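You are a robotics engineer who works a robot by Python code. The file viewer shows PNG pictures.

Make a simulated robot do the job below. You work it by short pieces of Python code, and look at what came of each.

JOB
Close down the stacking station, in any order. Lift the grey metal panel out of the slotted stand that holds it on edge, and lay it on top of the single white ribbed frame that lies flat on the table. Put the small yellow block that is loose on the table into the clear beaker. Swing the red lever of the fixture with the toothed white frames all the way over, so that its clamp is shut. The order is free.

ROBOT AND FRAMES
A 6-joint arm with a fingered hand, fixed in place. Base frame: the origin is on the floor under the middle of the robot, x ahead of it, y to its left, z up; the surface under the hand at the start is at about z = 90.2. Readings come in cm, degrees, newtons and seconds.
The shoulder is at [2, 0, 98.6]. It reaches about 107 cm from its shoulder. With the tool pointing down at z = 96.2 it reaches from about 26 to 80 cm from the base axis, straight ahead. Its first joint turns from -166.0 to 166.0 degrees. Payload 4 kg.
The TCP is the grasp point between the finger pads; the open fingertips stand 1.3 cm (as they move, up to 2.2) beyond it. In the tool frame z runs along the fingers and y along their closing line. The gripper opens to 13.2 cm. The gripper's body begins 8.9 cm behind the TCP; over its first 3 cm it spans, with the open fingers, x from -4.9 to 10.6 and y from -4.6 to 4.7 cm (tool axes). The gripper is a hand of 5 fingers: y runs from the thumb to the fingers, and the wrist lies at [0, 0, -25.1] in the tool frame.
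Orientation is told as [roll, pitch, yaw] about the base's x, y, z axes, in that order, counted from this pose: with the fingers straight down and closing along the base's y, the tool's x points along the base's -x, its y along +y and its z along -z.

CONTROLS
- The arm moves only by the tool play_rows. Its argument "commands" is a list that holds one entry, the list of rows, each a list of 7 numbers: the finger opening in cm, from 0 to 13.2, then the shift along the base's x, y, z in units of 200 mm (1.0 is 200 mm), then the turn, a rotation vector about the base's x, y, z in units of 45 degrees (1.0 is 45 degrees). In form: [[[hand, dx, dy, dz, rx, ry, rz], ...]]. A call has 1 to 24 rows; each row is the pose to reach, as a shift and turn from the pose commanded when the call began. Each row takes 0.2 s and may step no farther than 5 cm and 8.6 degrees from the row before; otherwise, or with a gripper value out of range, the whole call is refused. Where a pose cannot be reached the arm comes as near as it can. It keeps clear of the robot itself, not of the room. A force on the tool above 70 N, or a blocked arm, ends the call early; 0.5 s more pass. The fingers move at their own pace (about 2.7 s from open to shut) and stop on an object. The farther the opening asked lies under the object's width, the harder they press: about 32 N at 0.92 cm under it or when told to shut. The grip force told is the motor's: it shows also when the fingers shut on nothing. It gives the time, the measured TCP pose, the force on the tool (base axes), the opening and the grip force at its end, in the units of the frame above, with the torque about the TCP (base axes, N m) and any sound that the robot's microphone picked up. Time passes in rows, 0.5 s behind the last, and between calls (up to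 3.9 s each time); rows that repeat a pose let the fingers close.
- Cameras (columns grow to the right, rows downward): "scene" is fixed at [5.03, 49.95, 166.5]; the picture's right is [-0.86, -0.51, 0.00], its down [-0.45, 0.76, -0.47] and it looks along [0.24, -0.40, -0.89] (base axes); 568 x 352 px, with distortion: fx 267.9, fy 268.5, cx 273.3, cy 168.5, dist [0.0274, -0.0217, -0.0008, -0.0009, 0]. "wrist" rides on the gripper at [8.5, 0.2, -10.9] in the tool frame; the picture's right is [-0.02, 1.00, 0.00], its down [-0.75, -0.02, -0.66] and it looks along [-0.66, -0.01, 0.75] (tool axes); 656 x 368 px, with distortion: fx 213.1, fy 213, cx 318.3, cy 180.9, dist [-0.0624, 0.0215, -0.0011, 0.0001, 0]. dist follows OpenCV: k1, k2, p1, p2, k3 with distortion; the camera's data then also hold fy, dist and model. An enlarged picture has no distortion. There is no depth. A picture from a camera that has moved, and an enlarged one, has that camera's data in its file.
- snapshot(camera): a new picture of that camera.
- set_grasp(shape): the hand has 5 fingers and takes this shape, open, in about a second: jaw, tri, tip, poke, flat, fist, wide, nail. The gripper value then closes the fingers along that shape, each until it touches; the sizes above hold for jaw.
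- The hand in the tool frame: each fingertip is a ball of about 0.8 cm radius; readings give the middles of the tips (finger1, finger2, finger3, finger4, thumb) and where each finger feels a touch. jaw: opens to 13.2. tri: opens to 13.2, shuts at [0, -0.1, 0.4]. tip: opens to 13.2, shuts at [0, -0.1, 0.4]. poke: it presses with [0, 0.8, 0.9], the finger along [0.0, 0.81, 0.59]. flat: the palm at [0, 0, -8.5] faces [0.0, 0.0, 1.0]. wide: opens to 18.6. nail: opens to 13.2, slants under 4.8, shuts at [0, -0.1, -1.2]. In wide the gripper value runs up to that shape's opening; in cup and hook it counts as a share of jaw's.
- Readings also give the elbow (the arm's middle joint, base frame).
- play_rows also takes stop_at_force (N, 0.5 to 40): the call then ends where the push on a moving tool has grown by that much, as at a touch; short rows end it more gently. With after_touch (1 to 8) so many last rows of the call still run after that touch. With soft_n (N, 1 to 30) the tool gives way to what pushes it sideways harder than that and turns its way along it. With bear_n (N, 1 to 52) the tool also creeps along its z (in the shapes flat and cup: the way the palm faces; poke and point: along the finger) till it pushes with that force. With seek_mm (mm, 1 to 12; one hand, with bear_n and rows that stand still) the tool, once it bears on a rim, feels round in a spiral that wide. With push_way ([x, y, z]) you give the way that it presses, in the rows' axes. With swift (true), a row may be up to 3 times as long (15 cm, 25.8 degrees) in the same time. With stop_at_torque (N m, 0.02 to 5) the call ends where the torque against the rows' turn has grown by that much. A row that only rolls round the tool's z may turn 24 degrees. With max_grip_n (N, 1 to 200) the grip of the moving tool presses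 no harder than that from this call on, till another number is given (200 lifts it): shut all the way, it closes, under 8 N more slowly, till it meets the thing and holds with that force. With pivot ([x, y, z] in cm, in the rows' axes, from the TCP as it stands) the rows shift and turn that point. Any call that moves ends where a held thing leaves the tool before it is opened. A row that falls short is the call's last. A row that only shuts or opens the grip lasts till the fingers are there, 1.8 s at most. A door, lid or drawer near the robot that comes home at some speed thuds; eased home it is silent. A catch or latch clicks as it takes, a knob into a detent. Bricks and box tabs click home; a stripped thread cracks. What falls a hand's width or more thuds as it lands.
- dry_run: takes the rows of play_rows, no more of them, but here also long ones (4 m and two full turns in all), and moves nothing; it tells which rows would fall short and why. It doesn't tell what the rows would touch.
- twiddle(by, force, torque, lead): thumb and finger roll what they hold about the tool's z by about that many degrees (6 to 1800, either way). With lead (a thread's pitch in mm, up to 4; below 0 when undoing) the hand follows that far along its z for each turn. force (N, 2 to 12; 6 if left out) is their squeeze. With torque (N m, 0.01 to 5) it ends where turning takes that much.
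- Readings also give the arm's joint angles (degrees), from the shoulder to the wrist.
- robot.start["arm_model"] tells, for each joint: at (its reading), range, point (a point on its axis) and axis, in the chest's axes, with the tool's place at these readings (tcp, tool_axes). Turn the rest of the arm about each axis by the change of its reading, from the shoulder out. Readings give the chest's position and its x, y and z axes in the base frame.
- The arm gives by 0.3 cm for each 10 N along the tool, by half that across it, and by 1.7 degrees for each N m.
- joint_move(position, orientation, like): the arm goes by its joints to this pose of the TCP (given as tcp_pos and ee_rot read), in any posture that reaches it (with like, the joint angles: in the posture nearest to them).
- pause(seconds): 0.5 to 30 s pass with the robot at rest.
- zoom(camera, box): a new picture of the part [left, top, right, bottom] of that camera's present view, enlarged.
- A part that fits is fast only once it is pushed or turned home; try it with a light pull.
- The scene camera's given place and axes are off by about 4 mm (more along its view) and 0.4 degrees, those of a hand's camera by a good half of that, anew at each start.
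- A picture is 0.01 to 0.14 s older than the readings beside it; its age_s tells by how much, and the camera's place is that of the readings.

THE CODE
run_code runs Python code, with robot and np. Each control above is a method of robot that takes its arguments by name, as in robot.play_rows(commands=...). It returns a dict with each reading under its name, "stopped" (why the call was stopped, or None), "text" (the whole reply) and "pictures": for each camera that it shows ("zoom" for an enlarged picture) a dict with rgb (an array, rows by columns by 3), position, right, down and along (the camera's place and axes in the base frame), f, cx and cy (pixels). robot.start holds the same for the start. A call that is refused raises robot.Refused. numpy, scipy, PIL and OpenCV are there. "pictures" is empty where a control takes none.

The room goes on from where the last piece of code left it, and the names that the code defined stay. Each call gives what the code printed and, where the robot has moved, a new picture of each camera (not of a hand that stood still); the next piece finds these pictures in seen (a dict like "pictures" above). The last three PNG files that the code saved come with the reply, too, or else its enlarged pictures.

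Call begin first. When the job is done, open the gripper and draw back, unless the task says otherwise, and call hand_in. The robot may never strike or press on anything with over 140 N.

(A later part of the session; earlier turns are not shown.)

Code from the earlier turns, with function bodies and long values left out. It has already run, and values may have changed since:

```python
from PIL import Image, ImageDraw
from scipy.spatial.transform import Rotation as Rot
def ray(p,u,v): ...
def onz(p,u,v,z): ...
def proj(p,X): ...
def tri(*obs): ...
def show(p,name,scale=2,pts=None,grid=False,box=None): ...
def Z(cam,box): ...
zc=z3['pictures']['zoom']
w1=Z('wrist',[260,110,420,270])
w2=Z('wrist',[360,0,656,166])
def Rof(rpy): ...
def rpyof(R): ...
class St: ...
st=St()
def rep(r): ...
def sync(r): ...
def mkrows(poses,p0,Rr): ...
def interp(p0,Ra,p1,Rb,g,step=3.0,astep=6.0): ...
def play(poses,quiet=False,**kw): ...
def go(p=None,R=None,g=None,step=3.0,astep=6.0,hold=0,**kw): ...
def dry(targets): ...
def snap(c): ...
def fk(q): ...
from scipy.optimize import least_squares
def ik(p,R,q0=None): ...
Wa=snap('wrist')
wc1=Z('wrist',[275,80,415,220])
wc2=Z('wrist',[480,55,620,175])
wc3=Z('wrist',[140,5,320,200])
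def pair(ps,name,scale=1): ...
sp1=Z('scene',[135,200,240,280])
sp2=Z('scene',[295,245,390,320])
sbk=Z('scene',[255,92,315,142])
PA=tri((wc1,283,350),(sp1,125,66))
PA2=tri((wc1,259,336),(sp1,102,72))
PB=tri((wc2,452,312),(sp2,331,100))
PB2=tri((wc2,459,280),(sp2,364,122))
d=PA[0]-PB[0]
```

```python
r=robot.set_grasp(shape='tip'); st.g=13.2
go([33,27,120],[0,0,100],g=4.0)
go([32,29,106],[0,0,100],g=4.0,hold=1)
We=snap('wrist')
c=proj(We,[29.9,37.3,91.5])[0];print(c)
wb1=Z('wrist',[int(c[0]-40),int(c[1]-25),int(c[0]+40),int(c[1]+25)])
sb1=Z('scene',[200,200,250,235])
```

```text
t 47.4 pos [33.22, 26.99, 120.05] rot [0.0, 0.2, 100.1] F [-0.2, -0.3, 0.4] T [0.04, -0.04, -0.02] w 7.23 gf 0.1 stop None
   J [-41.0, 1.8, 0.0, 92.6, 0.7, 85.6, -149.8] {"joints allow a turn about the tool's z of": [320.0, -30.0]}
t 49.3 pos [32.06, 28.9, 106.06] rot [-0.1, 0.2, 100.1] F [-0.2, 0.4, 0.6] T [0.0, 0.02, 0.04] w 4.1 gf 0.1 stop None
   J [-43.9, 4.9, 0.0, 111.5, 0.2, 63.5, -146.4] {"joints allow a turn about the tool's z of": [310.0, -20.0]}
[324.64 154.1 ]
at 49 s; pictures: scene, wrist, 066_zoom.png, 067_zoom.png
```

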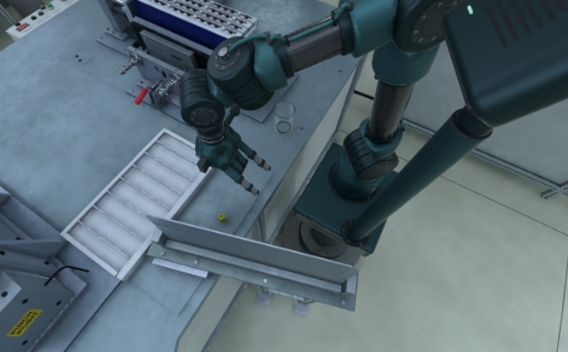

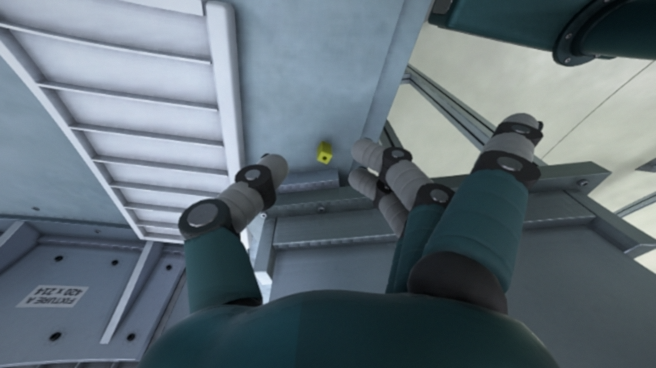

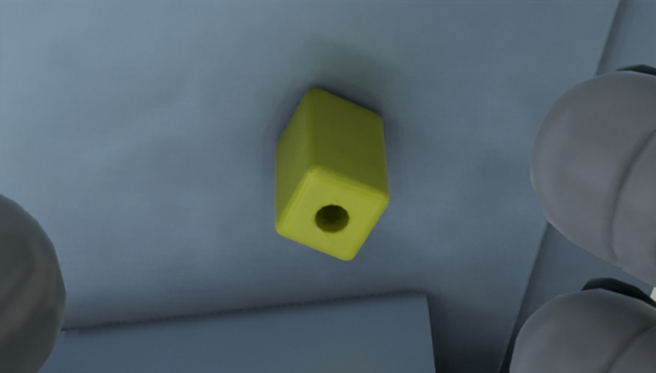

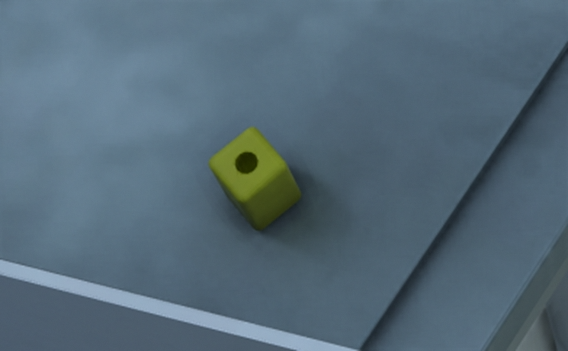

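```python
T=tri((wb1,332,218),(sb1,246,162),(wc1,315.5,52));print(T)
zt=T[0][2]
cs=np.array([onz(wb1,*uv,zt) for uv in [(315,166),(390,198),(350,263),(275,231)]]);print(cs,cs.mean(0))
for i in range(4):
    d=cs[(i+1)%4]-cs[i];print(np.linalg.norm(d),np.degrees(np.arctan2(d[1],d[0])))
cs2=np.array([onz(sb1,*uv,zt) for uv in [(254,126),(286,164),(242,201),(208,163)]]);print(cs2,cs2.mean(0))
for i in range(4):
    d=cs2[(i+1)%4]-cs2[i];print(np.linalg.norm(d),np.degrees(np.arctan2(d[1],d[0])))
# bottom corner under first top corner
for z in (89.8,90,90.2,90.4): print(z,onz(wb1,313,86,z),onz(wb1,382,115,z))
we1=Z('wrist',[215,150,375,300])
we2=Z('wrist',[160,120,470,310])
print(st.r['fingertips'])
```

```text
(array([29.91, 37.31, 92.41]), array([0.05, 0.06, 0.05]))
[[30.42 36.27 92.41]
 [28.91 36.75 92.41]
 [29.38 38.36 92.41]
 [30.93 37.83 92.41]] [29.91 37.3  92.41]
1.5871679126930913 162.25478776591456
1.67676546509244 73.78178823708764
1.6406842381398954 -18.696622916116805
1.6489497572491132 -108.04430167304768
[[30.28 36.31 92.41]
 [28.84 36.76 92.41]
 [29.28 38.28 92.41]
 [30.76 37.87 92.41]] [29.79 37.31 92.41]
1.5080961304289626 162.71699231063727
1.5768814964427376 73.89172029672122
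1.5367980053676533 -15.309951503060866
1.6294676102306702 -107.12345579349056
89.8 [30.45 36.11 89.8 ] [28.98 36.55 89.8 ]
90 [30.47 35.99 90.  ] [29.02 36.43 90.  ]
90.2 [30.5  35.88 90.2 ] [29.05 36.31 90.2 ]
90.4 [30.52 35.76 90.4 ] [29.08 36.19 90.4 ]
[[3.47, 10.18, -1.11], [1.21, 2.85, 0.46], [-1.29, 2.73, 0.54], [-3.51, 9.87, -0.97], [0.05, -3.1, 0.31]]
at 49 s; pictures: 069_zoom.png, 070_zoom.png
```

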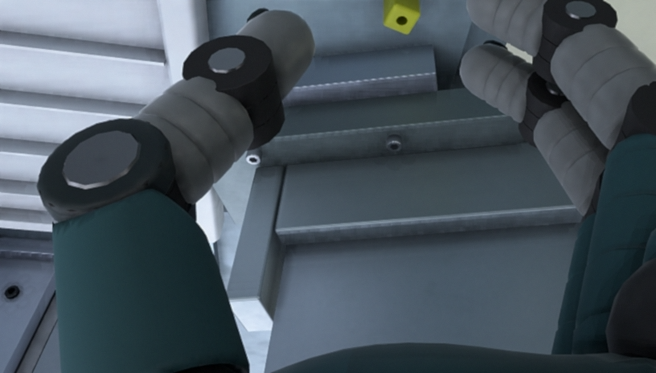

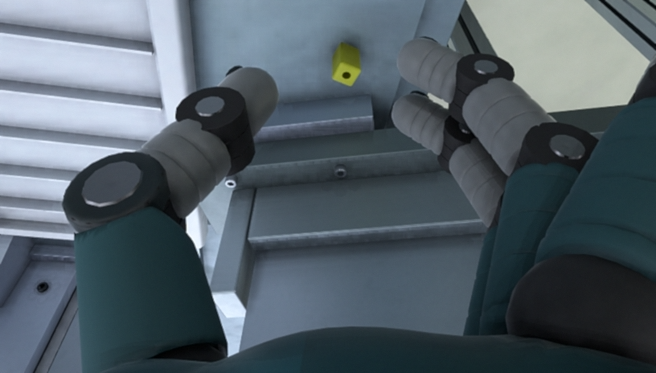

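```python
C0=(PA[0]+PB[0])/2; a=np.radians(16.76); U=np.array([np.cos(a),np.sin(a),0]);N=np.array([-np.sin(a),np.cos(a),0])
def sc(X): 
    X=np.array(X);return np.array([(X-C0)@U,(X-C0)@N,X[2]])
def tt(name,*o):
    X,e=tri(*o);print(name,X,'stand coords',sc(X),e)
tt('screw1',(we1,253,159),(wc1,229,172))
tt('screw2',(we1,394,146),(wc1,322,145))
tt('rail top left inner',(we1,277,232),(wc1,254,205))
tt('post top',(we1,231,297),(wc1,228,238))
tt('spacer top corner',(we1,436,72),(wc1,345,93))
def onplane(p,u,v,P,n):
    o,d=ray(p,u,v);return o+d*((P-o)@n)/(d@n)
for z in (93,94,95,96):
    print(z,'far side screw',sc(onz(sp1,174,233,z)),sc(onz(sp1,319,272,z)),'near',sc(onz(wc1,229,172,z)),sc(onz(wc1,322,145,z)))
    print('   base far corner',sc(onz(sp1,107,238,z)),'base near corner',sc(onz(wc1,186,168,z)), 'B',sc(onz(sp2,342,309,z)),sc(onz(wc2,281,58,z)))
print('rail/panel line', sc(onplane(wc1,260,217,C0,N)), sc(onplane(sp1,207,176,C0,N)),sc(onplane(we1,285,245,C0,N)))
print('post/panel', sc(onplane(wc1,259,268,C0,N)), sc(onplane(sp2,309,160,C0,N)),sc(onplane(wc2,313,209,C0,N)))
print('block',sc([29.9,37.3,92]))
```

```text
screw1 [37.87 46.99 95.9 ] stand coords [23.17 -2.33 95.9 ] [0.04 0.04]
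screw2 [29.27 44.36 95.89] stand coords [14.18 -2.37 95.89] [0.02 0.02]
rail top left inner [ 35.58  47.51 100.6 ] stand coords [ 21.13  -1.17 100.6 ] [0.07 0.07]
post top [ 37.61  48.42 104.12] stand coords [ 23.34  -0.88 104.12] [0.11 0.11]
spacer top corner [27.02 41.18 92.11] stand coords [11.11 -4.76 92.11] [0.01 0.01]
93 far side screw [24.24  4.15 93.  ] [14.91  4.14 93.  ] near [23.82 -0.67 93.  ] [14.31 -0.74 93.  ]
   base far corner [28.03  5.4  93.  ] base near corner [27.72 -2.41 93.  ] B [-26.59   5.37  93.  ] [-27.84  -2.54  93.  ]
94 far side screw [23.81  4.23 94.  ] [14.61  4.22 94.  ] near [23.59 -1.24 94.  ] [14.27 -1.3  94.  ]
   base far corner [27.55  5.46 94.  ] base near corner [27.4  -2.94 94.  ] B [-26.33   5.44  94.  ] [-27.    -3.07  94.  ]
95 far side screw [23.38  4.31 95.  ] [14.31  4.3  95.  ] near [23.35 -1.8  95.  ] [14.24 -1.87 95.  ]
   base far corner [27.06  5.52 95.  ] base near corner [27.09 -3.47 95.  ] B [-26.07   5.5   95.  ] [-26.16  -3.6   95.  ]
96 far side screw [22.95  4.39 96.  ] [14.    4.38 96.  ] near [23.11 -2.37 96.  ] [14.2  -2.43 96.  ]
   base far corner [26.58  5.58 96.  ] base near corner [26.77 -4.   96.  ] B [-25.81   5.56  96.  ] [-25.32  -4.12  96.  ]
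rail/panel line [ 20.87  -0.   100.98] [25.38  0.   89.08] [ 21.01   0.   100.74]
post/panel [ 21.02  -0.   107.78] [-22.14   0.   101.7 ] [-20.79   0.   106.85]
block [12.74 -9.31 92.  ]
at 49 s; pictures: none, as the robot has not moved
```

```python
Rb=Rof([0,0,116])@Rot.from_euler('y',-10,degrees=True).as_matrix()
print(Rb, rpyof(Rb))
B=np.array([29.9,37.3,91.4])
Pg=B-Rb@np.array([0,0,0.45])
print(Pg, ik(Pg,Rb))
go(Pg-Rb[:,2]*10,Rb,g=4.2,step=2)
r=go(Pg-Rb[:,2]*4,Rb,g=4.2,step=1.5,hold=1,stop_at_force=6)
Wf=snap('wrist')
c=proj(Wf,[29.9,37.3,91.5])[0];print(c)
wb2=Z('wrist',[int(c[0]-80),int(c[1]-45),int(c[0]+80),int(c[1]+45)])
sb2=Z('scene',[140,110,330,260])
```

```text
[[ 0.43 -0.9  -0.08]
 [-0.89 -0.44  0.16]
 [-0.17  0.   -0.98]] [  0. -10. 116.]
[29.93 37.23 91.84] (array([ -45.87,   18.26,    0.  ,  120.06,  -11.91,   37.65, -152.52]), np.float64(8.085516845266918e-11))
t 50.8 pos [30.69, 35.73, 101.74] rot [0.2, -9.8, 116.1] F [-0.5, 0.2, 0.0] T [0.01, -0.01, -0.03] w 4.24 gf 0.0 stop None
   J [-43.1, 10.7, 0.0, 112.5, -15.8, 53.0, -150.1] {"joints allow a turn about the tool's z of": [320.0, -20.0]}
t 53.6 pos [30.41, 36.57, 95.74] rot [0.1, -9.9, 116.1] F [0.8, -0.4, 0.1] T [0.01, -0.01, 0.0] w 4.24 gf 0.0 stop None
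   J [-44.8, 14.9, 0.0, 117.4, -13.1, 43.8, -151.9] {"joints allow a turn about the tool's z of": [320.0, -20.0]}
[320.16 136.54]
at 54 s; pictures: scene, wrist, 074_zoom.png, 075_zoom.png
```

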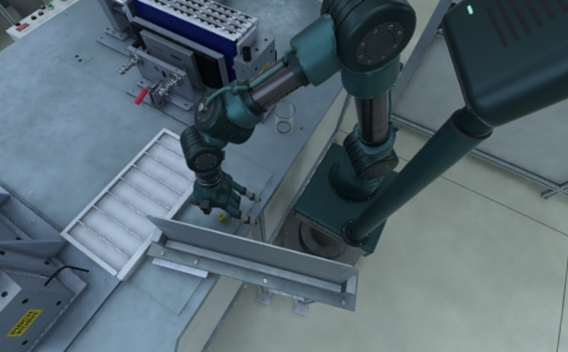

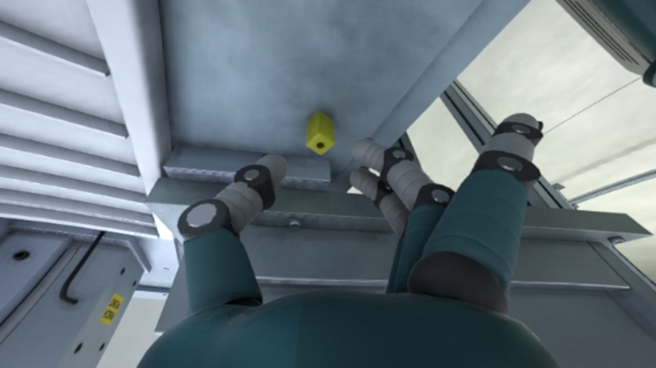

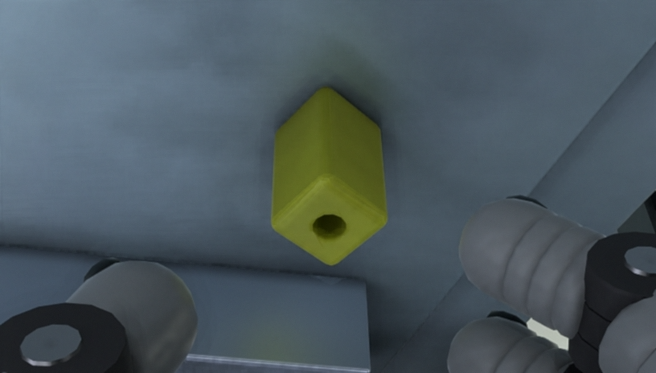

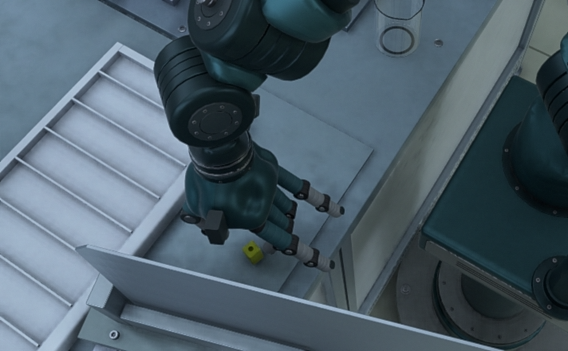

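```python
T=tri((wb1,332,218),(wb2,329,226));print(T)
Bt=onz(wb2,329,226,92.41);print(Bt)
def tool(X,r=None):
    r=st.r if r is None else r
    return (np.array(X)-np.array(r['tcp_pos']))@Rof(r['ee_rot'])
print(tool([Bt[0],Bt[1],91.4]))
B=np.array([Bt[0],Bt[1],91.4]);Pg=B-Rb@np.array([0,-0.1,0.45]);print(Pg)
r=go(Pg,Rb,g=4.2,step=0.8,hold=1,stop_at_force=4)
print(r['text'])
print(tool(B))
```

```text
(array([29.95, 37.19, 92.67]), array([0., 0.]))
[29.85 37.4  92.41]
[-0.23  0.13  4.45]
[29.79 37.29 91.84]
t 55.7 pos [29.74, 37.19, 92.02] rot [0.1, -9.9, 116.0] F [0.1, -0.4, -0.6] T [-0.01, 0.01, 0.0] w 4.24 gf 0.2 stop None
   J [-46.2, 18.1, 0.0, 120.1, -11.8, 37.9, -152.3] {"joints allow a turn about the tool's z of": [320.0, -20.0]}
time_s: 55.7
tcp_pos: [29.74, 37.19, 92.02]
ee_rot: [0.1, -9.9, 116.0]
contact_force: [0.1, -0.4, -0.6]
ft_torque: [-0.01, 0.01, 0.0]
width: 4.24
grasp_force: 0.2
shape: tip
fingertips: [[3.47, 10.18, -1.11], [1.16, 2.92, 0.57], [-1.2, 2.89, 0.44], [-3.51, 9.87, -0.97], [0.05, -3.1, 0.31]]
joint angles: [-46.2, 18.1, 0.0, 120.1, -11.8, 37.9, -152.3]
elbow: [14.65, 13.0, 140.57]
joints allow a turn about the tool's z of: [320.0, -20.0]
chest position: [-0.06, -0.0, 98.54]
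chest axes: [[1.0, 0.0, 0.0], [0.0, 1.0, 0.0], [0.0, 0.0, 1.0]]
[-0.03 -0.19  0.63]
at 56 s; pictures: scene, wrist
```

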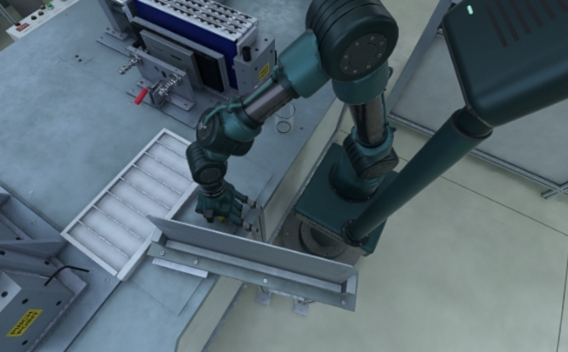

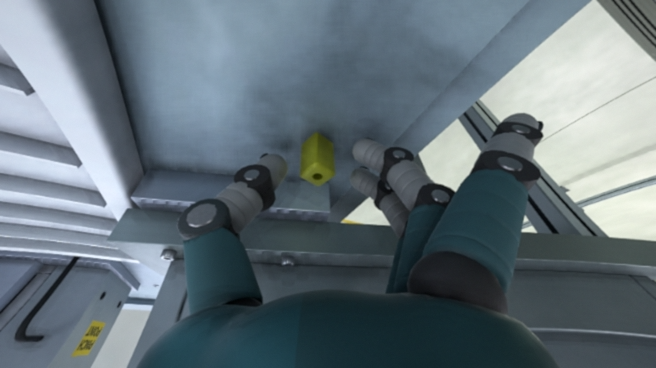

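```python
r=go(g=0.0,hold=4,max_grip_n=7)
print(r['text'])
wb3=Z('wrist',[240,115,400,205])
```

```text
t 58.5 pos [29.74, 37.19, 92.02] rot [0.1, -9.9, 116.1] F [-0.3, -0.4, -0.1] T [0.0, 0.0, -0.02] w 0.99 gf 3.3 stop None
   J [-46.2, 18.1, 0.0, 120.1, -11.8, 37.9, -152.3] {'mean force': [-0.22, -0.03, 0.09], 'touch': [None, [0.94, 0.97, 0.44], None, None, [0.32, -0.56, 0.29]], "joints allow a turn about the tool's z of": [320.0, -20.0]}
time_s: 58.5
tcp_pos: [29.74, 37.19, 92.02]
ee_rot: [0.1, -9.9, 116.1]
contact_force: [-0.3, -0.4, -0.1]
mean force: [-0.22, -0.03, 0.09]
ft_torque: [0.0, 0.0, -0.02]
width: 0.99
grasp_force: 3.3
shape: tip
fingertips: [[3.55, 9.57, -0.59], [1.21, 1.57, 0.46], [-1.23, 0.59, 0.52], [-3.48, 9.8, -0.77], [0.03, -1.49, 0.25]]
touch: [-, [0.94, 0.97, 0.44], -, -, [0.32, -0.56, 0.29]]
joint angles: [-46.2, 18.1, 0.0, 120.1, -11.8, 37.9, -152.3]
elbow: [14.65, 13.0, 140.57]
joints allow a turn about the tool's z of: [320.0, -20.0]
chest position: [-0.06, -0.0, 98.54]
chest axes: [[1.0, 0.0, 0.0], [0.0, 1.0, 0.0], [0.0, 0.0, 1.0]]
at 58 s; pictures: scene, wrist, 080_zoom.png
```

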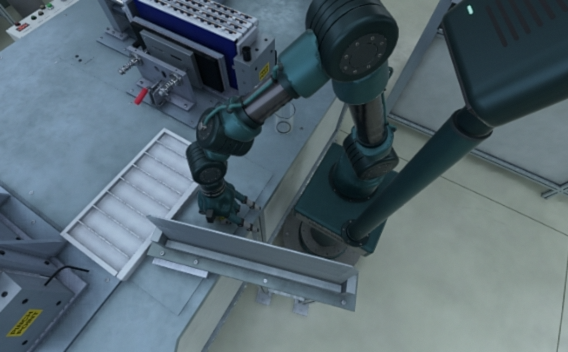

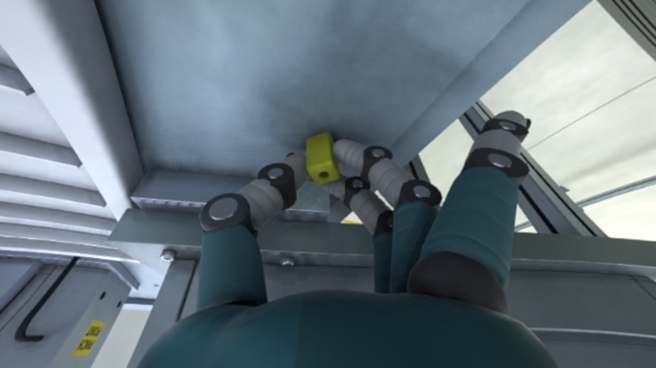

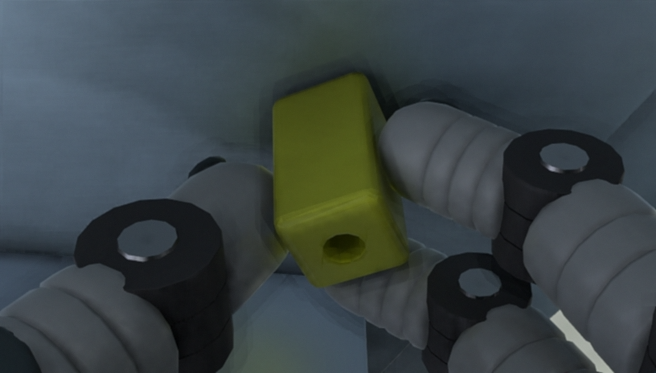

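```python
r=go(g=0.0,hold=5,max_grip_n=7)
print(r['fingertips'])
r=go(st.p-Rb[:,2]*4,step=0.6,hold=1)
print(r['fingertips'])
wb3=Z('wrist',[240,115,400,205])
```

```text
t 60.2 pos [29.73, 37.18, 92.03] rot [0.1, -9.9, 116.0] F [0.6, -0.3, 1.0] T [0.01, -0.02, -0.05] w 0.85 gf 6.5 stop None
   J [-46.2, 18.1, 0.0, 120.0, -11.8, 37.9, -152.3] {'mean force': [-0.24, -0.05, 0.2], 'touch': [None, [0.96, 1.04, 0.49], [-0.48, 0.16, 0.3], None, [0.24, -0.63, 0.36]], "joints allow a turn about the tool's z of": [320.0, -20.0]}
[[3.51, 8.13, 0.26], [1.22, 1.44, 0.54], [-1.17, 0.46, 0.39], [-3.46, 7.88, 0.31], [-0.04, -1.45, 0.2]]
t 62.2 pos [30.2, 36.75, 95.73] rot [0.1, -9.9, 116.1] F [0.6, -1.1, 0.4] T [0.0, -0.01, -0.01] w 0.85 gf 7.3 stop None
   J [-45.0, 14.8, 0.0, 117.5, -13.0, 43.8, -151.7] {'touch': [None, [0.92, 1.02, 0.53], [-0.49, 0.22, 0.31], None, [0.38, -0.62, 0.21]], "joints allow a turn about the tool's z of": [320.0, -20.0]}
[[3.56, 7.77, 0.3], [1.22, 1.44, 0.54], [-1.17, 0.46, 0.39], [-3.48, 7.81, 0.4], [-0.04, -1.45, 0.2]]
at 62 s; pictures: scene, wrist, 084_zoom.png
```

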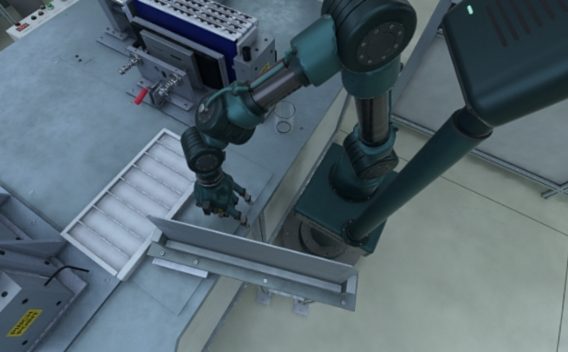

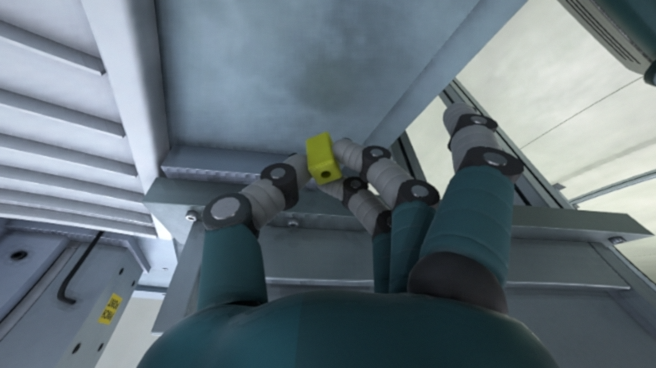

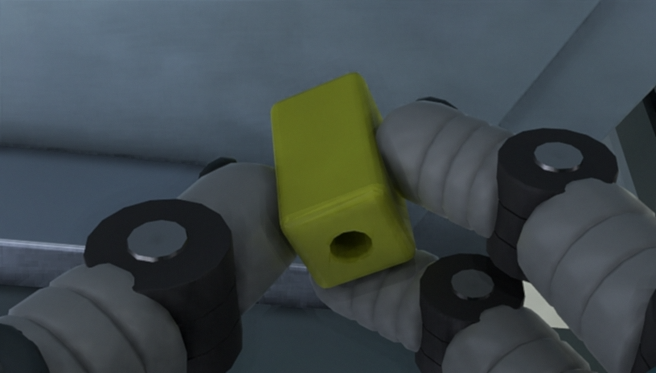

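```python
r=go([31.5,33,106],step=1.5)
r=go([33,22,111],[0,0,80],step=2,astep=5)
r=go([30,6,111],[0,0,15],step=2,astep=5)
r=go([28,0,109],[0,0,0],step=1.5,astep=5,hold=1)
Wg=snap('wrist')
c=proj(Wg,[30.85,-0.3,95])[0];print(c)
wk=Z('wrist',[int(c[0]-100),int(c[1]-60),int(c[0]+100),int(c[1]+60)])
sk=Z('scene',[225,50,345,150])
```

```text
t 64.3 pos [31.5, 33.06, 105.92] rot [0.1, -9.9, 116.1] F [-0.1, 0.8, -0.5] T [-0.01, -0.02, 0.01] w 0.86 gf 7.4 stop None
   J [-39.2, 7.0, 0.0, 109.9, -19.2, 59.4, -150.0] {'touch': [None, [0.94, 0.96, 0.54], [-0.5, 0.21, 0.32], None, [0.34, -0.61, 0.35]], "joints allow a turn about the tool's z of": [320.0, -20.0]}
t 66.6 pos [33.11, 21.97, 111.03] rot [0.0, 0.2, 80.1] F [0.3, -0.6, -0.6] T [-0.03, -0.03, -0.01] w 0.86 gf 6.8 stop None
   J [-35.3, -1.2, 0.0, 110.5, 0.2, 70.8, -134.9] {'touch': [None, [0.92, 0.87, 0.53], [-0.41, 0.18, 0.33], None, [0.3, -0.58, 0.32]], "joints allow a turn about the tool's z of": [300.0, -30.0]}
t 70.0 pos [30.03, 5.95, 110.94] rot [0.0, 0.0, 15.1] F [0.8, -0.6, -0.5] T [-0.03, -0.04, -0.03] w 0.86 gf 7.1 stop None
   J [-12.0, -13.3, 0.0, 122.0, -0.1, 71.3, -93.0] {'touch': [None, [0.82, 0.93, 0.5], [-0.61, 0.16, 0.27], None, [0.28, -0.6, 0.25]], "joints allow a turn about the tool's z of": [260.0, -80.0]}
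t 71.5 pos [28.12, -0.15, 109.04] rot [-0.1, 0.2, 0.2] F [0.0, -0.8, -0.8] T [-0.03, -0.03, 0.02] w 0.86 gf 7.4 stop None
   J [0.0, -16.0, 0.0, 127.2, 0.2, 68.8, -90.4] {'touch': [None, [0.9, 0.92, 0.36], [-0.52, 0.26, 0.28], None, [0.33, -0.66, 0.29]], "joints allow a turn about the tool's z of": [260.0, -80.0]}
[317.18 116.35]
at 72 s; pictures: scene, wrist, 091_zoom.png, 092_zoom.png
```

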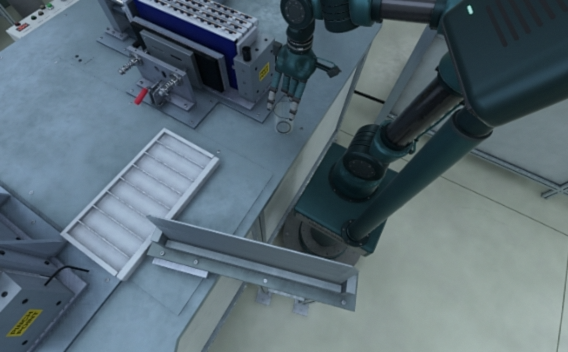

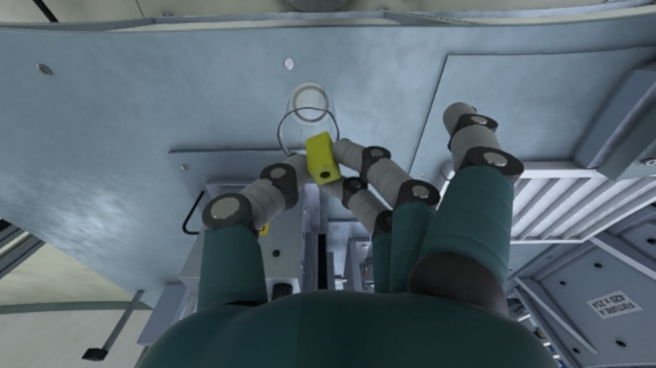

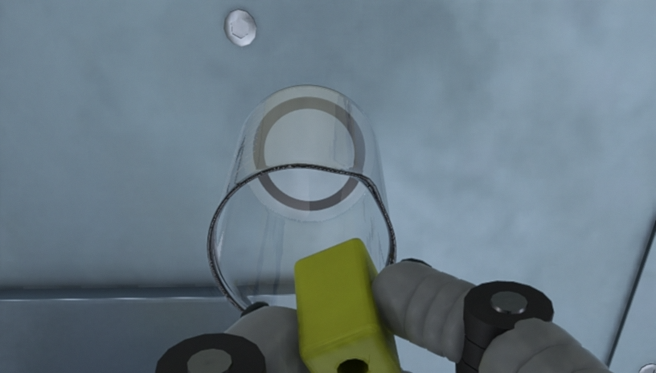

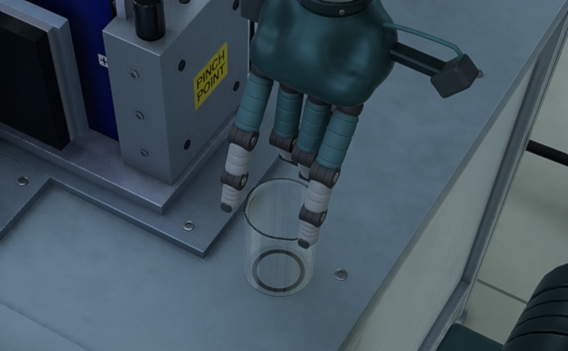

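```python
print('bottom',tri((wk,309,153),(sbk,273,247)))
print('spout',tri((wk,366,178),(sbk,312,183)))
for z in (98,99,99.5,100):
    P=np.array([onz(wk,*uv,z) for uv in [(210,250),(217,213),(240,184),(270,169),(300,165),(386,215),(394,250),(225,290)]])
    s=least_squares(lambda c:np.hypot(P[:,0]-c[0],P[:,1]-c[1])-c[2],[31,0,3.4]);print(z,s.x,onz(sbk,280,123,z))
print('box corner',onz(sk,168,182,92.5))
```

```text
bottom (array([31.47, -1.3 , 88.72]), array([0.17, 0.17]))
spout (array([28.53,  1.08, 98.46]), array([0.27, 0.27]))
98 [32.04 -1.32  3.54] [31.38 -1.42 98.  ]
99 [31.47 -1.26  3.38] [30.99 -0.67 99.  ]
99.5 [31.19 -1.23  3.3 ] [30.8 -0.3 99.5]
100 [30.91 -1.2   3.22] [ 30.61   0.08 100.  ]
box corner [45.1  -2.61 92.5 ]
at 72 s; pictures: none, as the robot has not moved
```

```python
r=go([31.5,-1.1,104],[0,0,0],step=1.5)
r=go([31.5,-1.1,100.3],[0,0,0],step=0.6,hold=1,stop_at_force=3)
wk2=Z('wrist',[220,70,420,200])
sk2=Z('scene',[255,85,315,140])
```

```text
t 72.9 pos [31.66, -1.05, 103.98] rot [-0.1, 0.2, 0.3] F [-0.5, -0.5, 0.1] T [-0.01, -0.01, -0.01] w 0.86 gf 7.1 stop None
   J [1.9, -8.9, 0.0, 129.9, 0.3, 59.1, -92.4] {'touch': [None, [0.85, 0.92, 0.45], [-0.6, 0.3, 0.27], None, [0.31, -0.69, 0.33]], "joints allow a turn about the tool's z of": [260.0, -80.0]}
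t 74.8 pos [31.44, -0.93, 100.42] rot [-0.2, 0.2, 0.3] F [0.2, 0.5, 0.4] T [-0.03, 0.03, 0.0] w 0.86 gf 6.8 stop None
   J [1.7, -6.6, 0.0, 134.3, 0.3, 52.3, -92.1] {'touch': [None, [0.86, 0.82, 0.41], [-0.48, 0.27, 0.3], None, [0.34, -0.52, 0.3]], "joints allow a turn about the tool's z of": [260.0, -80.0]}
at 75 s; pictures: scene, wrist, 096_zoom.png, 097_zoom.png
```

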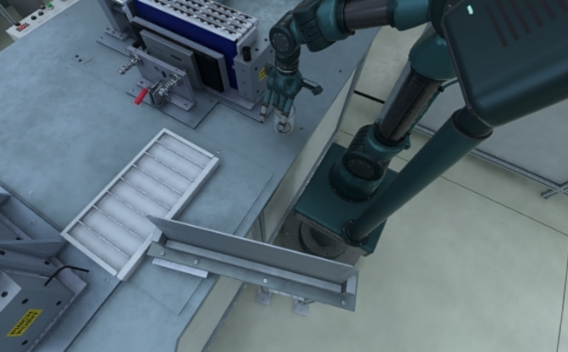

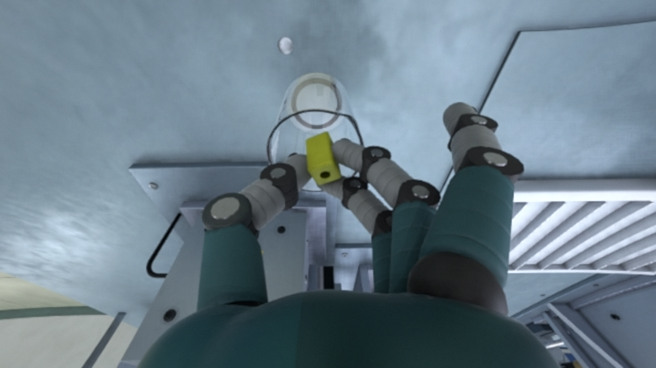

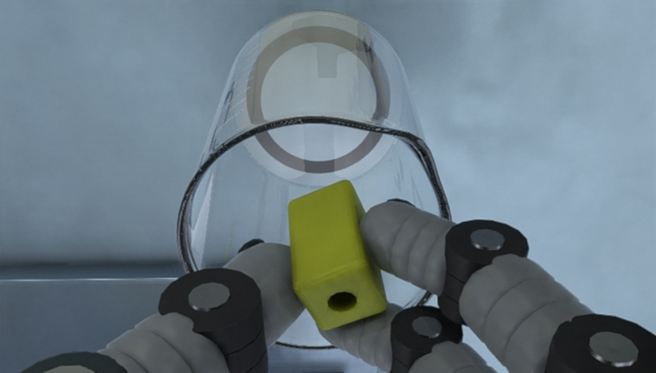

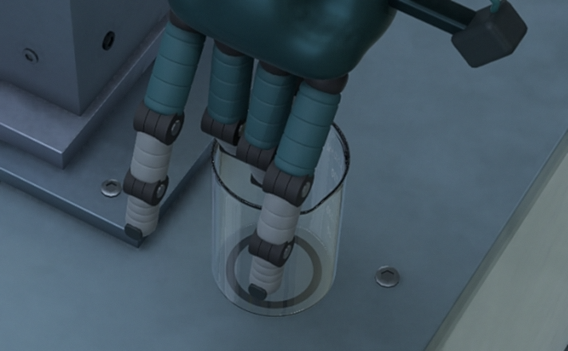

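```python
for z in (98,98.5,99):
    P=np.array([onz(wk2,*uv,z) for uv in [(181,225),(190,185),(215,150),(260,126),(310,119),(445,210),(310,346)]])
    s=least_squares(lambda c:np.hypot(P[:,0]-c[0],P[:,1]-c[1])-c[2],[31,0,3.4]);print(z,s.x)
r=go(g=2.6,hold=3)
r=go([31.5,-1.1,108],step=1.0,hold=1)
wk3=Z('wrist',[240,50,400,150])
sk3=Z('scene',[255,90,315,140])
```

```text
98 [32.06 -1.32  3.61]
98.5 [31.72 -1.31  3.47]
99 [31.38 -1.29  3.34]
t 76.9 pos [31.45, -0.92, 100.44] rot [-0.2, 0.2, 0.3] F [0.3, -0.1, -0.2] T [0.01, -0.01, 0.02] w 2.66 gf 0.1 stop None
   J [1.6, -6.6, 0.0, 134.3, 0.3, 52.4, -92.1] {'mean force': [-0.06, 0.01, 0.05], "joints allow a turn about the tool's z of": [260.0, -80.0], 'heard': 'thud'}
t 79.0 pos [31.64, -1.24, 107.87] rot [-0.1, 0.2, 0.3] F [0.0, -0.6, -0.6] T [0.0, 0.0, -0.02] w 2.66 gf 0.1 stop None
   J [1.9, -11.0, 0.0, 125.2, 0.4, 65.9, -92.5] {"joints allow a turn about the tool's z of": [260.0, -80.0]}
at 79 s; pictures: scene, wrist, 101_zoom.png, 102_zoom.png
```

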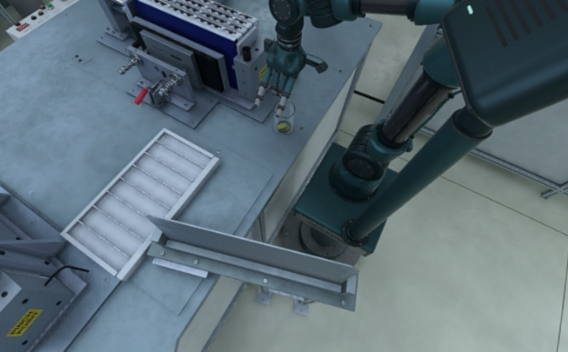

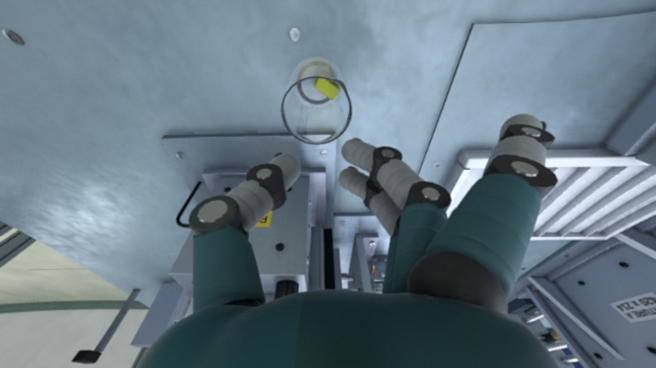

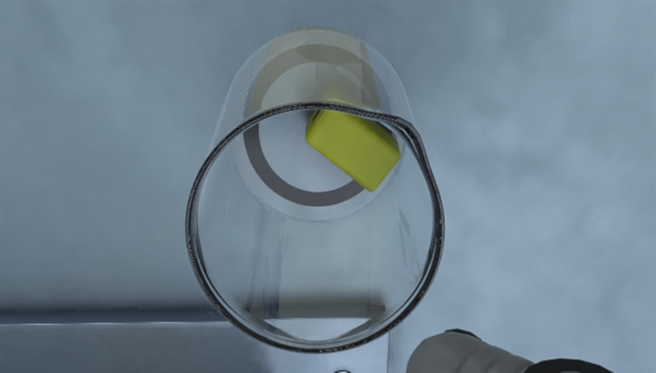

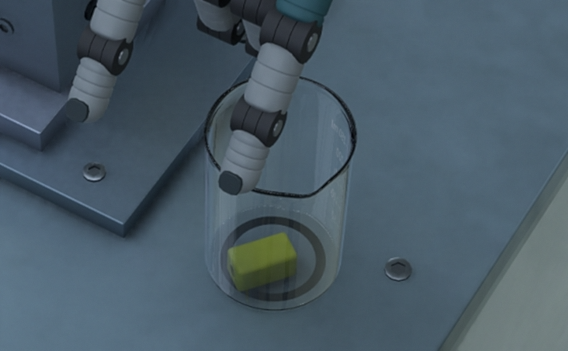

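```python
def tcam(p):
    q=dict(p); 
    q['position']=np.array([8.5,0.2,-10.9])
    Rr=Rof(st.r['ee_rot'])
    for k in ('right','down','along'): q[k]=np.array(p[k])@Rr
    return q
WT=tcam(seen['wrist'])
def ont(u,v,x): return onplane(WT,u,v,np.array([x,0,0.]),np.array([1.,0,0]))
print('w0.86: th dist',ont(276,173,1.15),'th mid',ont(225,209,1.4),'f dist',ont(375,153,2.15),'f mid',ont(421,191,2.25))
print('radii', np.linalg.norm(ont(202,212,1.4)-ont(251,205,1.4))/2,np.linalg.norm(ont(260,175,1.15)-ont(294,172,1.15))/2,np.linalg.norm(ont(362,151,2.15)-ont(391,154,2.15))/2,np.linalg.norm(ont(402,189,2.25)-ont(440,194,2.25))/2)
print('w2.66: th dist',ont(264,173,1.15),'th mid',ont(208,214,1.4),'f dist',ont(387,153,2.15),'f mid',ont(429,193,2.25))
print('w13: th dist',ont(196,175,1.15),'th mid',ont(198,216,1.4),'f dist',ont(469,118,4.45),'f mid',ont(487,157,4.55))
def Rzy(z,y):
    z=np.array(z,float);z/=np.linalg.norm(z);y=np.array(y,float);y-=z*(y@z);y/=np.linalg.norm(y)
    return np.stack([np.cross(y,z),y,z],1)
for lean in (0,10,15,20,30):
  for side in (0,20,40):
    zt=np.array([np.tan(np.radians(lean)),-np.sin(np.radians(side)),-np.cos(np.radians(side))])
    R=Rzy(zt,[1,0,0])
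    o=[ik(p,R,[-15,50,0,30,0,90,0]) for p in ([75.5,20,97.8],[75.5,16,102],[75.5,10.5,102])]
    print(lean,side,[(round(q[3]),round(q[4]),round(q[5]),round(e,2)) for q,e in o])
```

```text
w0.86: th dist [ 1.15 -2.28 -1.84] th mid [ 1.4  -4.14 -4.65] f dist [ 2.15  3.06 -1.54] f mid [ 2.25  4.39 -4.55]
radii 1.0869723625364367 0.9302176926830572 0.7555680687158493 0.7693739802025495
w2.66: th dist [ 1.15 -2.95 -1.82] th mid [ 1.4  -4.82 -4.93] f dist [ 2.15  3.7  -1.55] f mid [ 2.25  4.68 -4.68]
w13: th dist [ 1.15 -6.81 -1.89] th mid [ 1.4  -5.23 -5.04] f dist [ 4.45  6.7  -2.31] f mid [ 4.55  5.58 -5.39]
0 0 [(34, 0, 89, np.float64(0.0)), (30, 0, 94, np.float64(0.0)), (37, 0, 90, np.float64(0.0))]
0 20 [(42, 64, 71, np.float64(6.11)), (7, -46, 115, np.float64(2.53)), (8, -49, 115, np.float64(1.51))]
0 40 [(17, -69, 115, np.float64(10.03)), (19, -70, 115, np.float64(10.08)), (20, -74, 115, np.float64(9.43))]
10 0 [(55, 8, 68, np.float64(0.0)), (53, 8, 72, np.float64(0.0)), (57, 5, 70, np.float64(0.0))]
10 20 [(38, 68, 66, np.float64(2.54)), (40, 69, 66, np.float64(2.86)), (40, 70, 66, np.float64(1.71))]
10 40 [(38, 84, 50, np.float64(5.71)), (14, -80, 115, np.float64(9.22)), (15, -84, 115, np.float64(8.59))]
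15 0 [(62, 9, 59, np.float64(0.0)), (61, 8, 63, np.float64(0.0)), (64, 5, 61, np.float64(0.0))]
15 20 [(37, 69, 64, np.float64(0.75)), (38, 70, 64, np.float64(1.0)), (46, 61, 63, np.float64(0.0))]
15 40 [(36, 84, 48, np.float64(3.8)), (38, 84, 47, np.float64(3.55)), (39, 84, 47, np.float64(1.9))]
20 0 [(69, 10, 50, np.float64(0.0)), (67, 9, 54, np.float64(0.0)), (71, 6, 53, np.float64(0.0))]
20 20 [(53, 51, 55, np.float64(0.0)), (52, 54, 57, np.float64(0.0)), (62, 45, 53, np.float64(0.0))]
20 40 [(33, 84, 46, np.float64(1.89)), (36, 84, 45, np.float64(1.58)), (39, 82, 46, np.float64(0.0))]
30 0 [(80, 12, 34, np.float64(0.0)), (79, 10, 37, np.float64(0.0)), (82, 7, 36, np.float64(0.0))]
30 20 [(71, 39, 38, np.float64(0.0)), (72, 39, 40, np.float64(0.0)), (77, 34, 37, np.float64(0.0))]
30 40 [(56, 67, 36, np.float64(0.0)), (60, 66, 36, np.float64(0.0)), (70, 59, 32, np.float64(0.0))]
at 79 s; pictures: none, as the robot has not moved
```

```python
sf=Z('scene',[95,0,255,125])
for lean in (15,20,25,30):
    R=Rzy([np.sin(np.radians(lean)),0,-np.cos(np.radians(lean))],[-1,0,0])
    print(lean,[(ik(p,R,[-15,30,0,70,0,50,-160])) for p in ([76,24,95],[76,15,101])])
show(Wa,'a.png',2); show(w1,'b.png',1.5)
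```

```text
15 [(array([ -20.74,   47.98,    0.  ,   59.27,   10.03,   58.29, -168.48]), np.float64(7.045774418464757e-14)), (array([ -13.02,   42.05,    0.  ,   61.36,    5.68,   61.71, -172.  ]), np.float64(0.41870319184278726))]
20 [(array([ -21.47,   45.16,    0.  ,   66.07,   11.11,   49.52, -168.22]), np.float64(2.968463791108576e-10)), (array([ -13.6 ,   39.07,    0.  ,   68.18,    6.7 ,   52.94, -172.  ]), np.float64(0.4386278044743505))]
25 [(array([ -22.24,   42.85,    0.  ,   72.13,   12.23,   41.02, -167.77]), np.float64(2.7017335904234244e-14)), (array([ -14.24,   36.58,    0.  ,   74.27,    7.83,   44.44, -172.  ]), np.float64(0.37327452267814676))]
30 [(array([ -23.02,   41.  ,    0.  ,   77.58,   13.43,   32.7 , -167.15]), np.float64(5.2362170681291344e-14)), (array([ -14.89,   34.53,    0.  ,   79.76,    8.96,   36.14, -172.  ]), np.float64(0.2157346422260159))]
at 79 s; pictures: a.png, b.png
```

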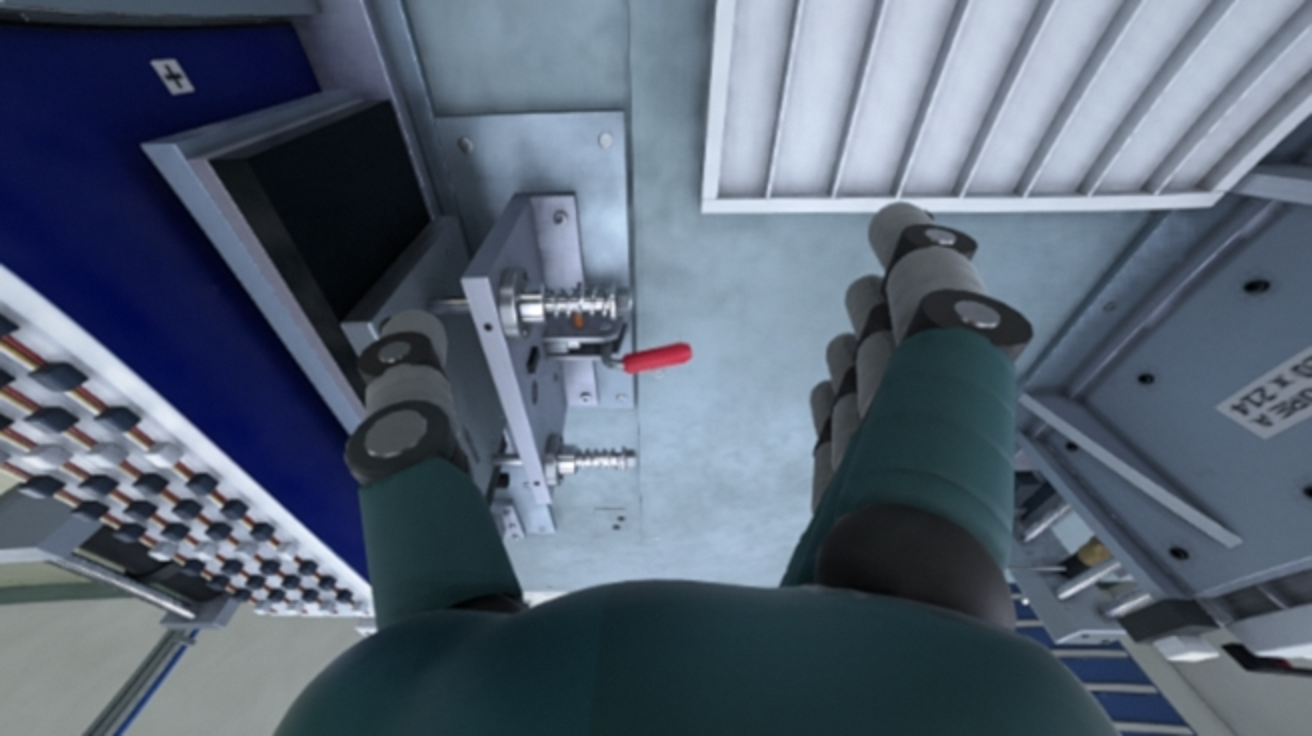

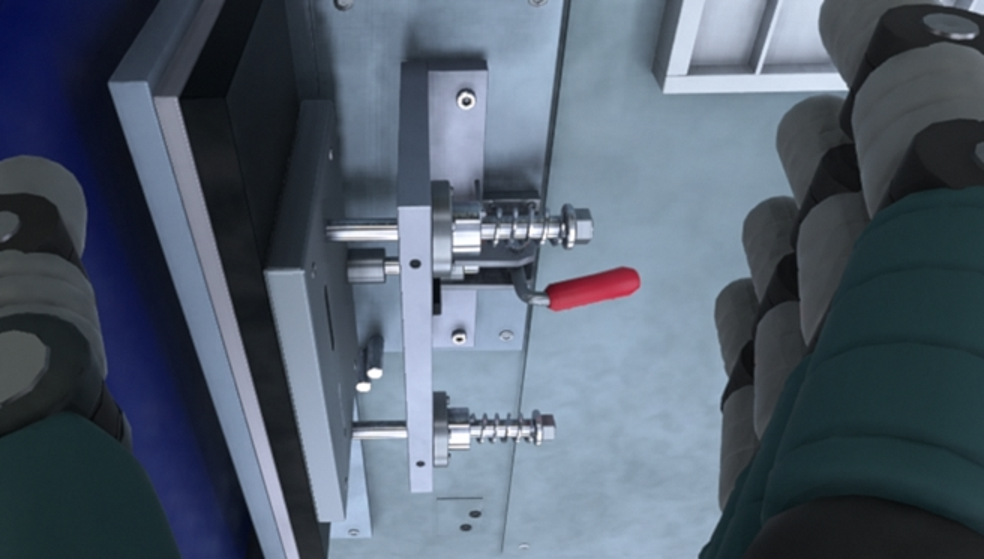

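```python
print('big plate',tri((w1,73.5,54),(Wa,71,72)))
print('black',tri((w1,120,65),(Wa,104,79)))
print('grey',tri((w1,177,180),(Wa,171,160.5)))
print('upright',tri((w1,266,138),(Wa,230.5,139)))
show(sf,'a.png',1.6)
```

```text
big plate (array([ 55.36,  -2.92, 107.9 ]), array([0., 0.]))
black (array([ 55.92,  -0.56, 108.03]), array([0.06, 0.06]))
grey (array([ 64.22,   1.16, 108.03]), array([0.08, 0.08]))
upright (array([ 63.68,   6.8 , 104.62]), array([0.02, 0.02]))
at 79 s; pictures: a.png
```

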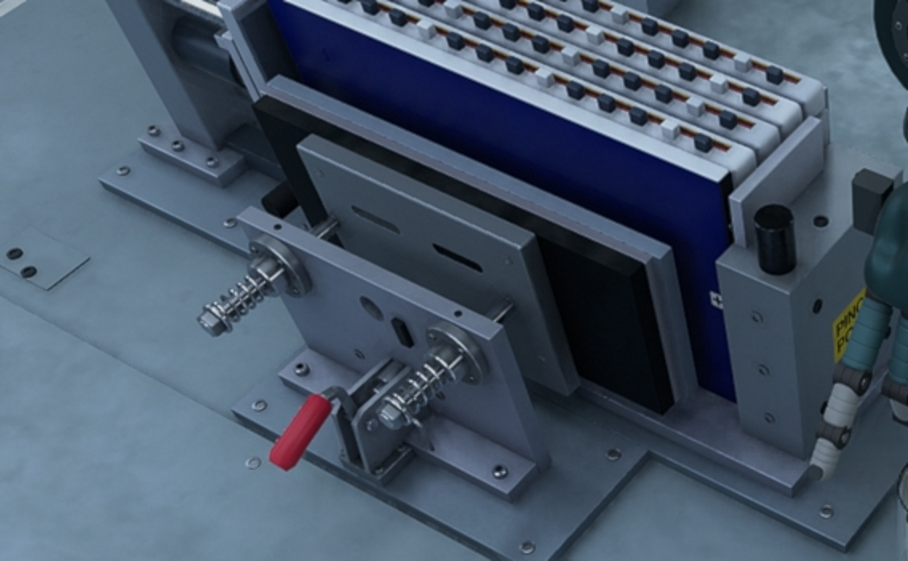

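```python
r=go([32,6,118],[0,0,20],step=3)
r=go([42,22,120],[0,0,60],step=3)
r=robot.set_grasp(shape='jaw'); st.g=13.2
r=go(g=0.4,hold=1,max_grip_n=200)
print(r['fingertips'])
RL=Rot.from_euler('z',-8,degrees=True).as_matrix()@Rzy([np.sin(np.radians(20)),0,-np.cos(np.radians(20))],[-1,0,0])
Qt=np.array([3.5,1.43,-0.2])
def tcpQ(Q): return np.array(Q)-RL@Qt
O=np.array([13.8,95.5]); q0=np.array([7.6,1.9])-1.3*np.array([0.968,-0.25])+1.85*np.array([-0.25,-0.968])
def Qof(th):
    a=np.radians(th);q=O+np.array([q0[0]*np.cos(a)-q0[1]*np.sin(a),q0[0]*np.sin(a)+q0[1]*np.cos(a)])
    return np.array([74.8+0.7*np.clip(th/60,0,1),q[0],q[1]])
for th in (0,30,60,90,105,120): print(th,Qof(th),tcpQ(Qof(th)),ik(tcpQ(Qof(th)),RL,[-15,30,0,70,0,50,-160]))
r=go([62,28,114],RL,step=3)
r=go(tcpQ([74.8,26,106]),RL,step=3)
r=go(tcpQ([74.8,24.5,98]),RL,step=1.5,hold=1,stop_at_force=6)
wl=Z('wrist',[220,60,420,200])
```

```text
t 80.5 pos [32.12, 6.21, 118.04] rot [0.0, 0.2, 20.1] F [0.0, -1.0, 0.3] T [-0.01, 0.01, 0.05] w 2.66 gf 0.1 stop None
   J [-11.4, -11.6, 0.0, 109.1, -0.2, 82.6, -98.4] {"joints allow a turn about the tool's z of": [270.0, -70.0]}
t 82.5 pos [42.0, 22.01, 119.84] rot [0.0, 0.2, 60.1] F [-0.2, -0.8, 1.2] T [-0.02, 0.0, 0.02] w 2.66 gf 0.0 stop None
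   J [-29.0, 7.4, 0.0, 86.1, 1.0, 86.6, -122.1] {"joints allow a turn about the tool's z of": [300.0, -60.0]}
t 89.1 pos [42.0, 21.97, 119.85] rot [0.0, 0.0, 60.1] F [-0.5, -0.5, -0.1] T [0.01, 0.01, 0.01] w 0.6 gf 0.0 stop None
   J [-28.9, 7.3, 0.0, 86.2, 0.5, 86.5, -121.6] {'mean force': [0.07, 0.08, -0.03], "joints allow a turn about the tool's z of": [300.0, -60.0]}
[[3.48, 0.95, 0.53], [1.12, 0.9, 0.56], [-1.11, 0.94, 0.44], [-3.58, 0.98, 0.44], [0.01, -1.29, 0.39]]
0 [74.8  19.68 95.93] [76.69 22.95 96.24] (array([ -21.98,   46.17,    0.  ,   62.12,   16.51,   53.07, -164.88]), np.float64(4.294784055715392e-13))
30 [75.15 18.67 98.82] [77.04 21.94 99.12] (array([ -21.26,   45.41,    0.  ,   58.94,   17.74,   56.76, -167.23]), np.float64(4.3536372600829235e-11))
60 [ 75.5   16.36 100.81] [ 77.39  19.63 101.11] (array([ -19.37,   44.33,    0.  ,   57.85,   17.61,   58.69, -169.23]), np.float64(5.749170910880741e-14))
90 [ 75.5   13.37 101.38] [ 77.39  16.64 101.68] (array([ -16.8 ,   42.7 ,    0.  ,   60.12,   15.67,   57.93, -169.9 ]), np.float64(1.3308572980887681e-13))
105 [ 75.5   11.86 101.07] [ 77.39  15.13 101.37] (array([ -15.45,   42.08,    0.  ,   61.81,   14.39,   56.81, -169.95]), np.float64(1.9298588247632257e-14))
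120 [ 75.5   10.48 100.37] [ 77.39  13.75 100.68] (array([ -14.19,   41.67,    0.  ,   63.7 ,   13.1 ,   55.29, -169.87]), np.float64(8.649522328364246e-10))
t 91.3 pos [62.24, 27.95, 114.17] rot [-19.9, 0.2, 82.1] F [0.7, 0.0, -0.9] T [-0.04, 0.01, 0.02] w 0.52 gf 0.1 stop None
   J [-33.9, 27.7, 0.0, 67.8, 34.0, 65.7, -171.5] {"joints allow a turn about the tool's z of": [340.0, 0.0]}
!! stopped None err 6.37
t 92.5 pos [70.94, 28.8, 109.0] rot [-20.0, -0.8, 82.1] F [0.3, 0.4, -0.9] T [0.0, 0.02, 0.03] w 0.52 gf 0.0 stop None
   J [-29.9, 40.3, 0.0, 53.0, 31.4, 67.3, -173.0] {'out of reach, approached as far as the arm can': 'row 4 (row 4: joint 6 at its end (1 is at the shoulder); short by 1.0 cm and 1.0 degrees)', "joints allow a turn about the tool's z of": [340.0, 0.0]}
t 97.8 pos [76.57, 27.88, 98.43] rot [-20.0, 0.0, 82.0] F [-0.2, 0.5, -0.1] T [-0.04, 0.0, 0.03] w 0.52 gf 0.0 stop None
   J [-26.3, 48.8, 0.0, 53.2, 22.2, 59.3, -166.7] {"joints allow a turn about the tool's z of": [340.0, 0.0]}
at 98 s; pictures: scene, wrist, 112_zoom.png
```

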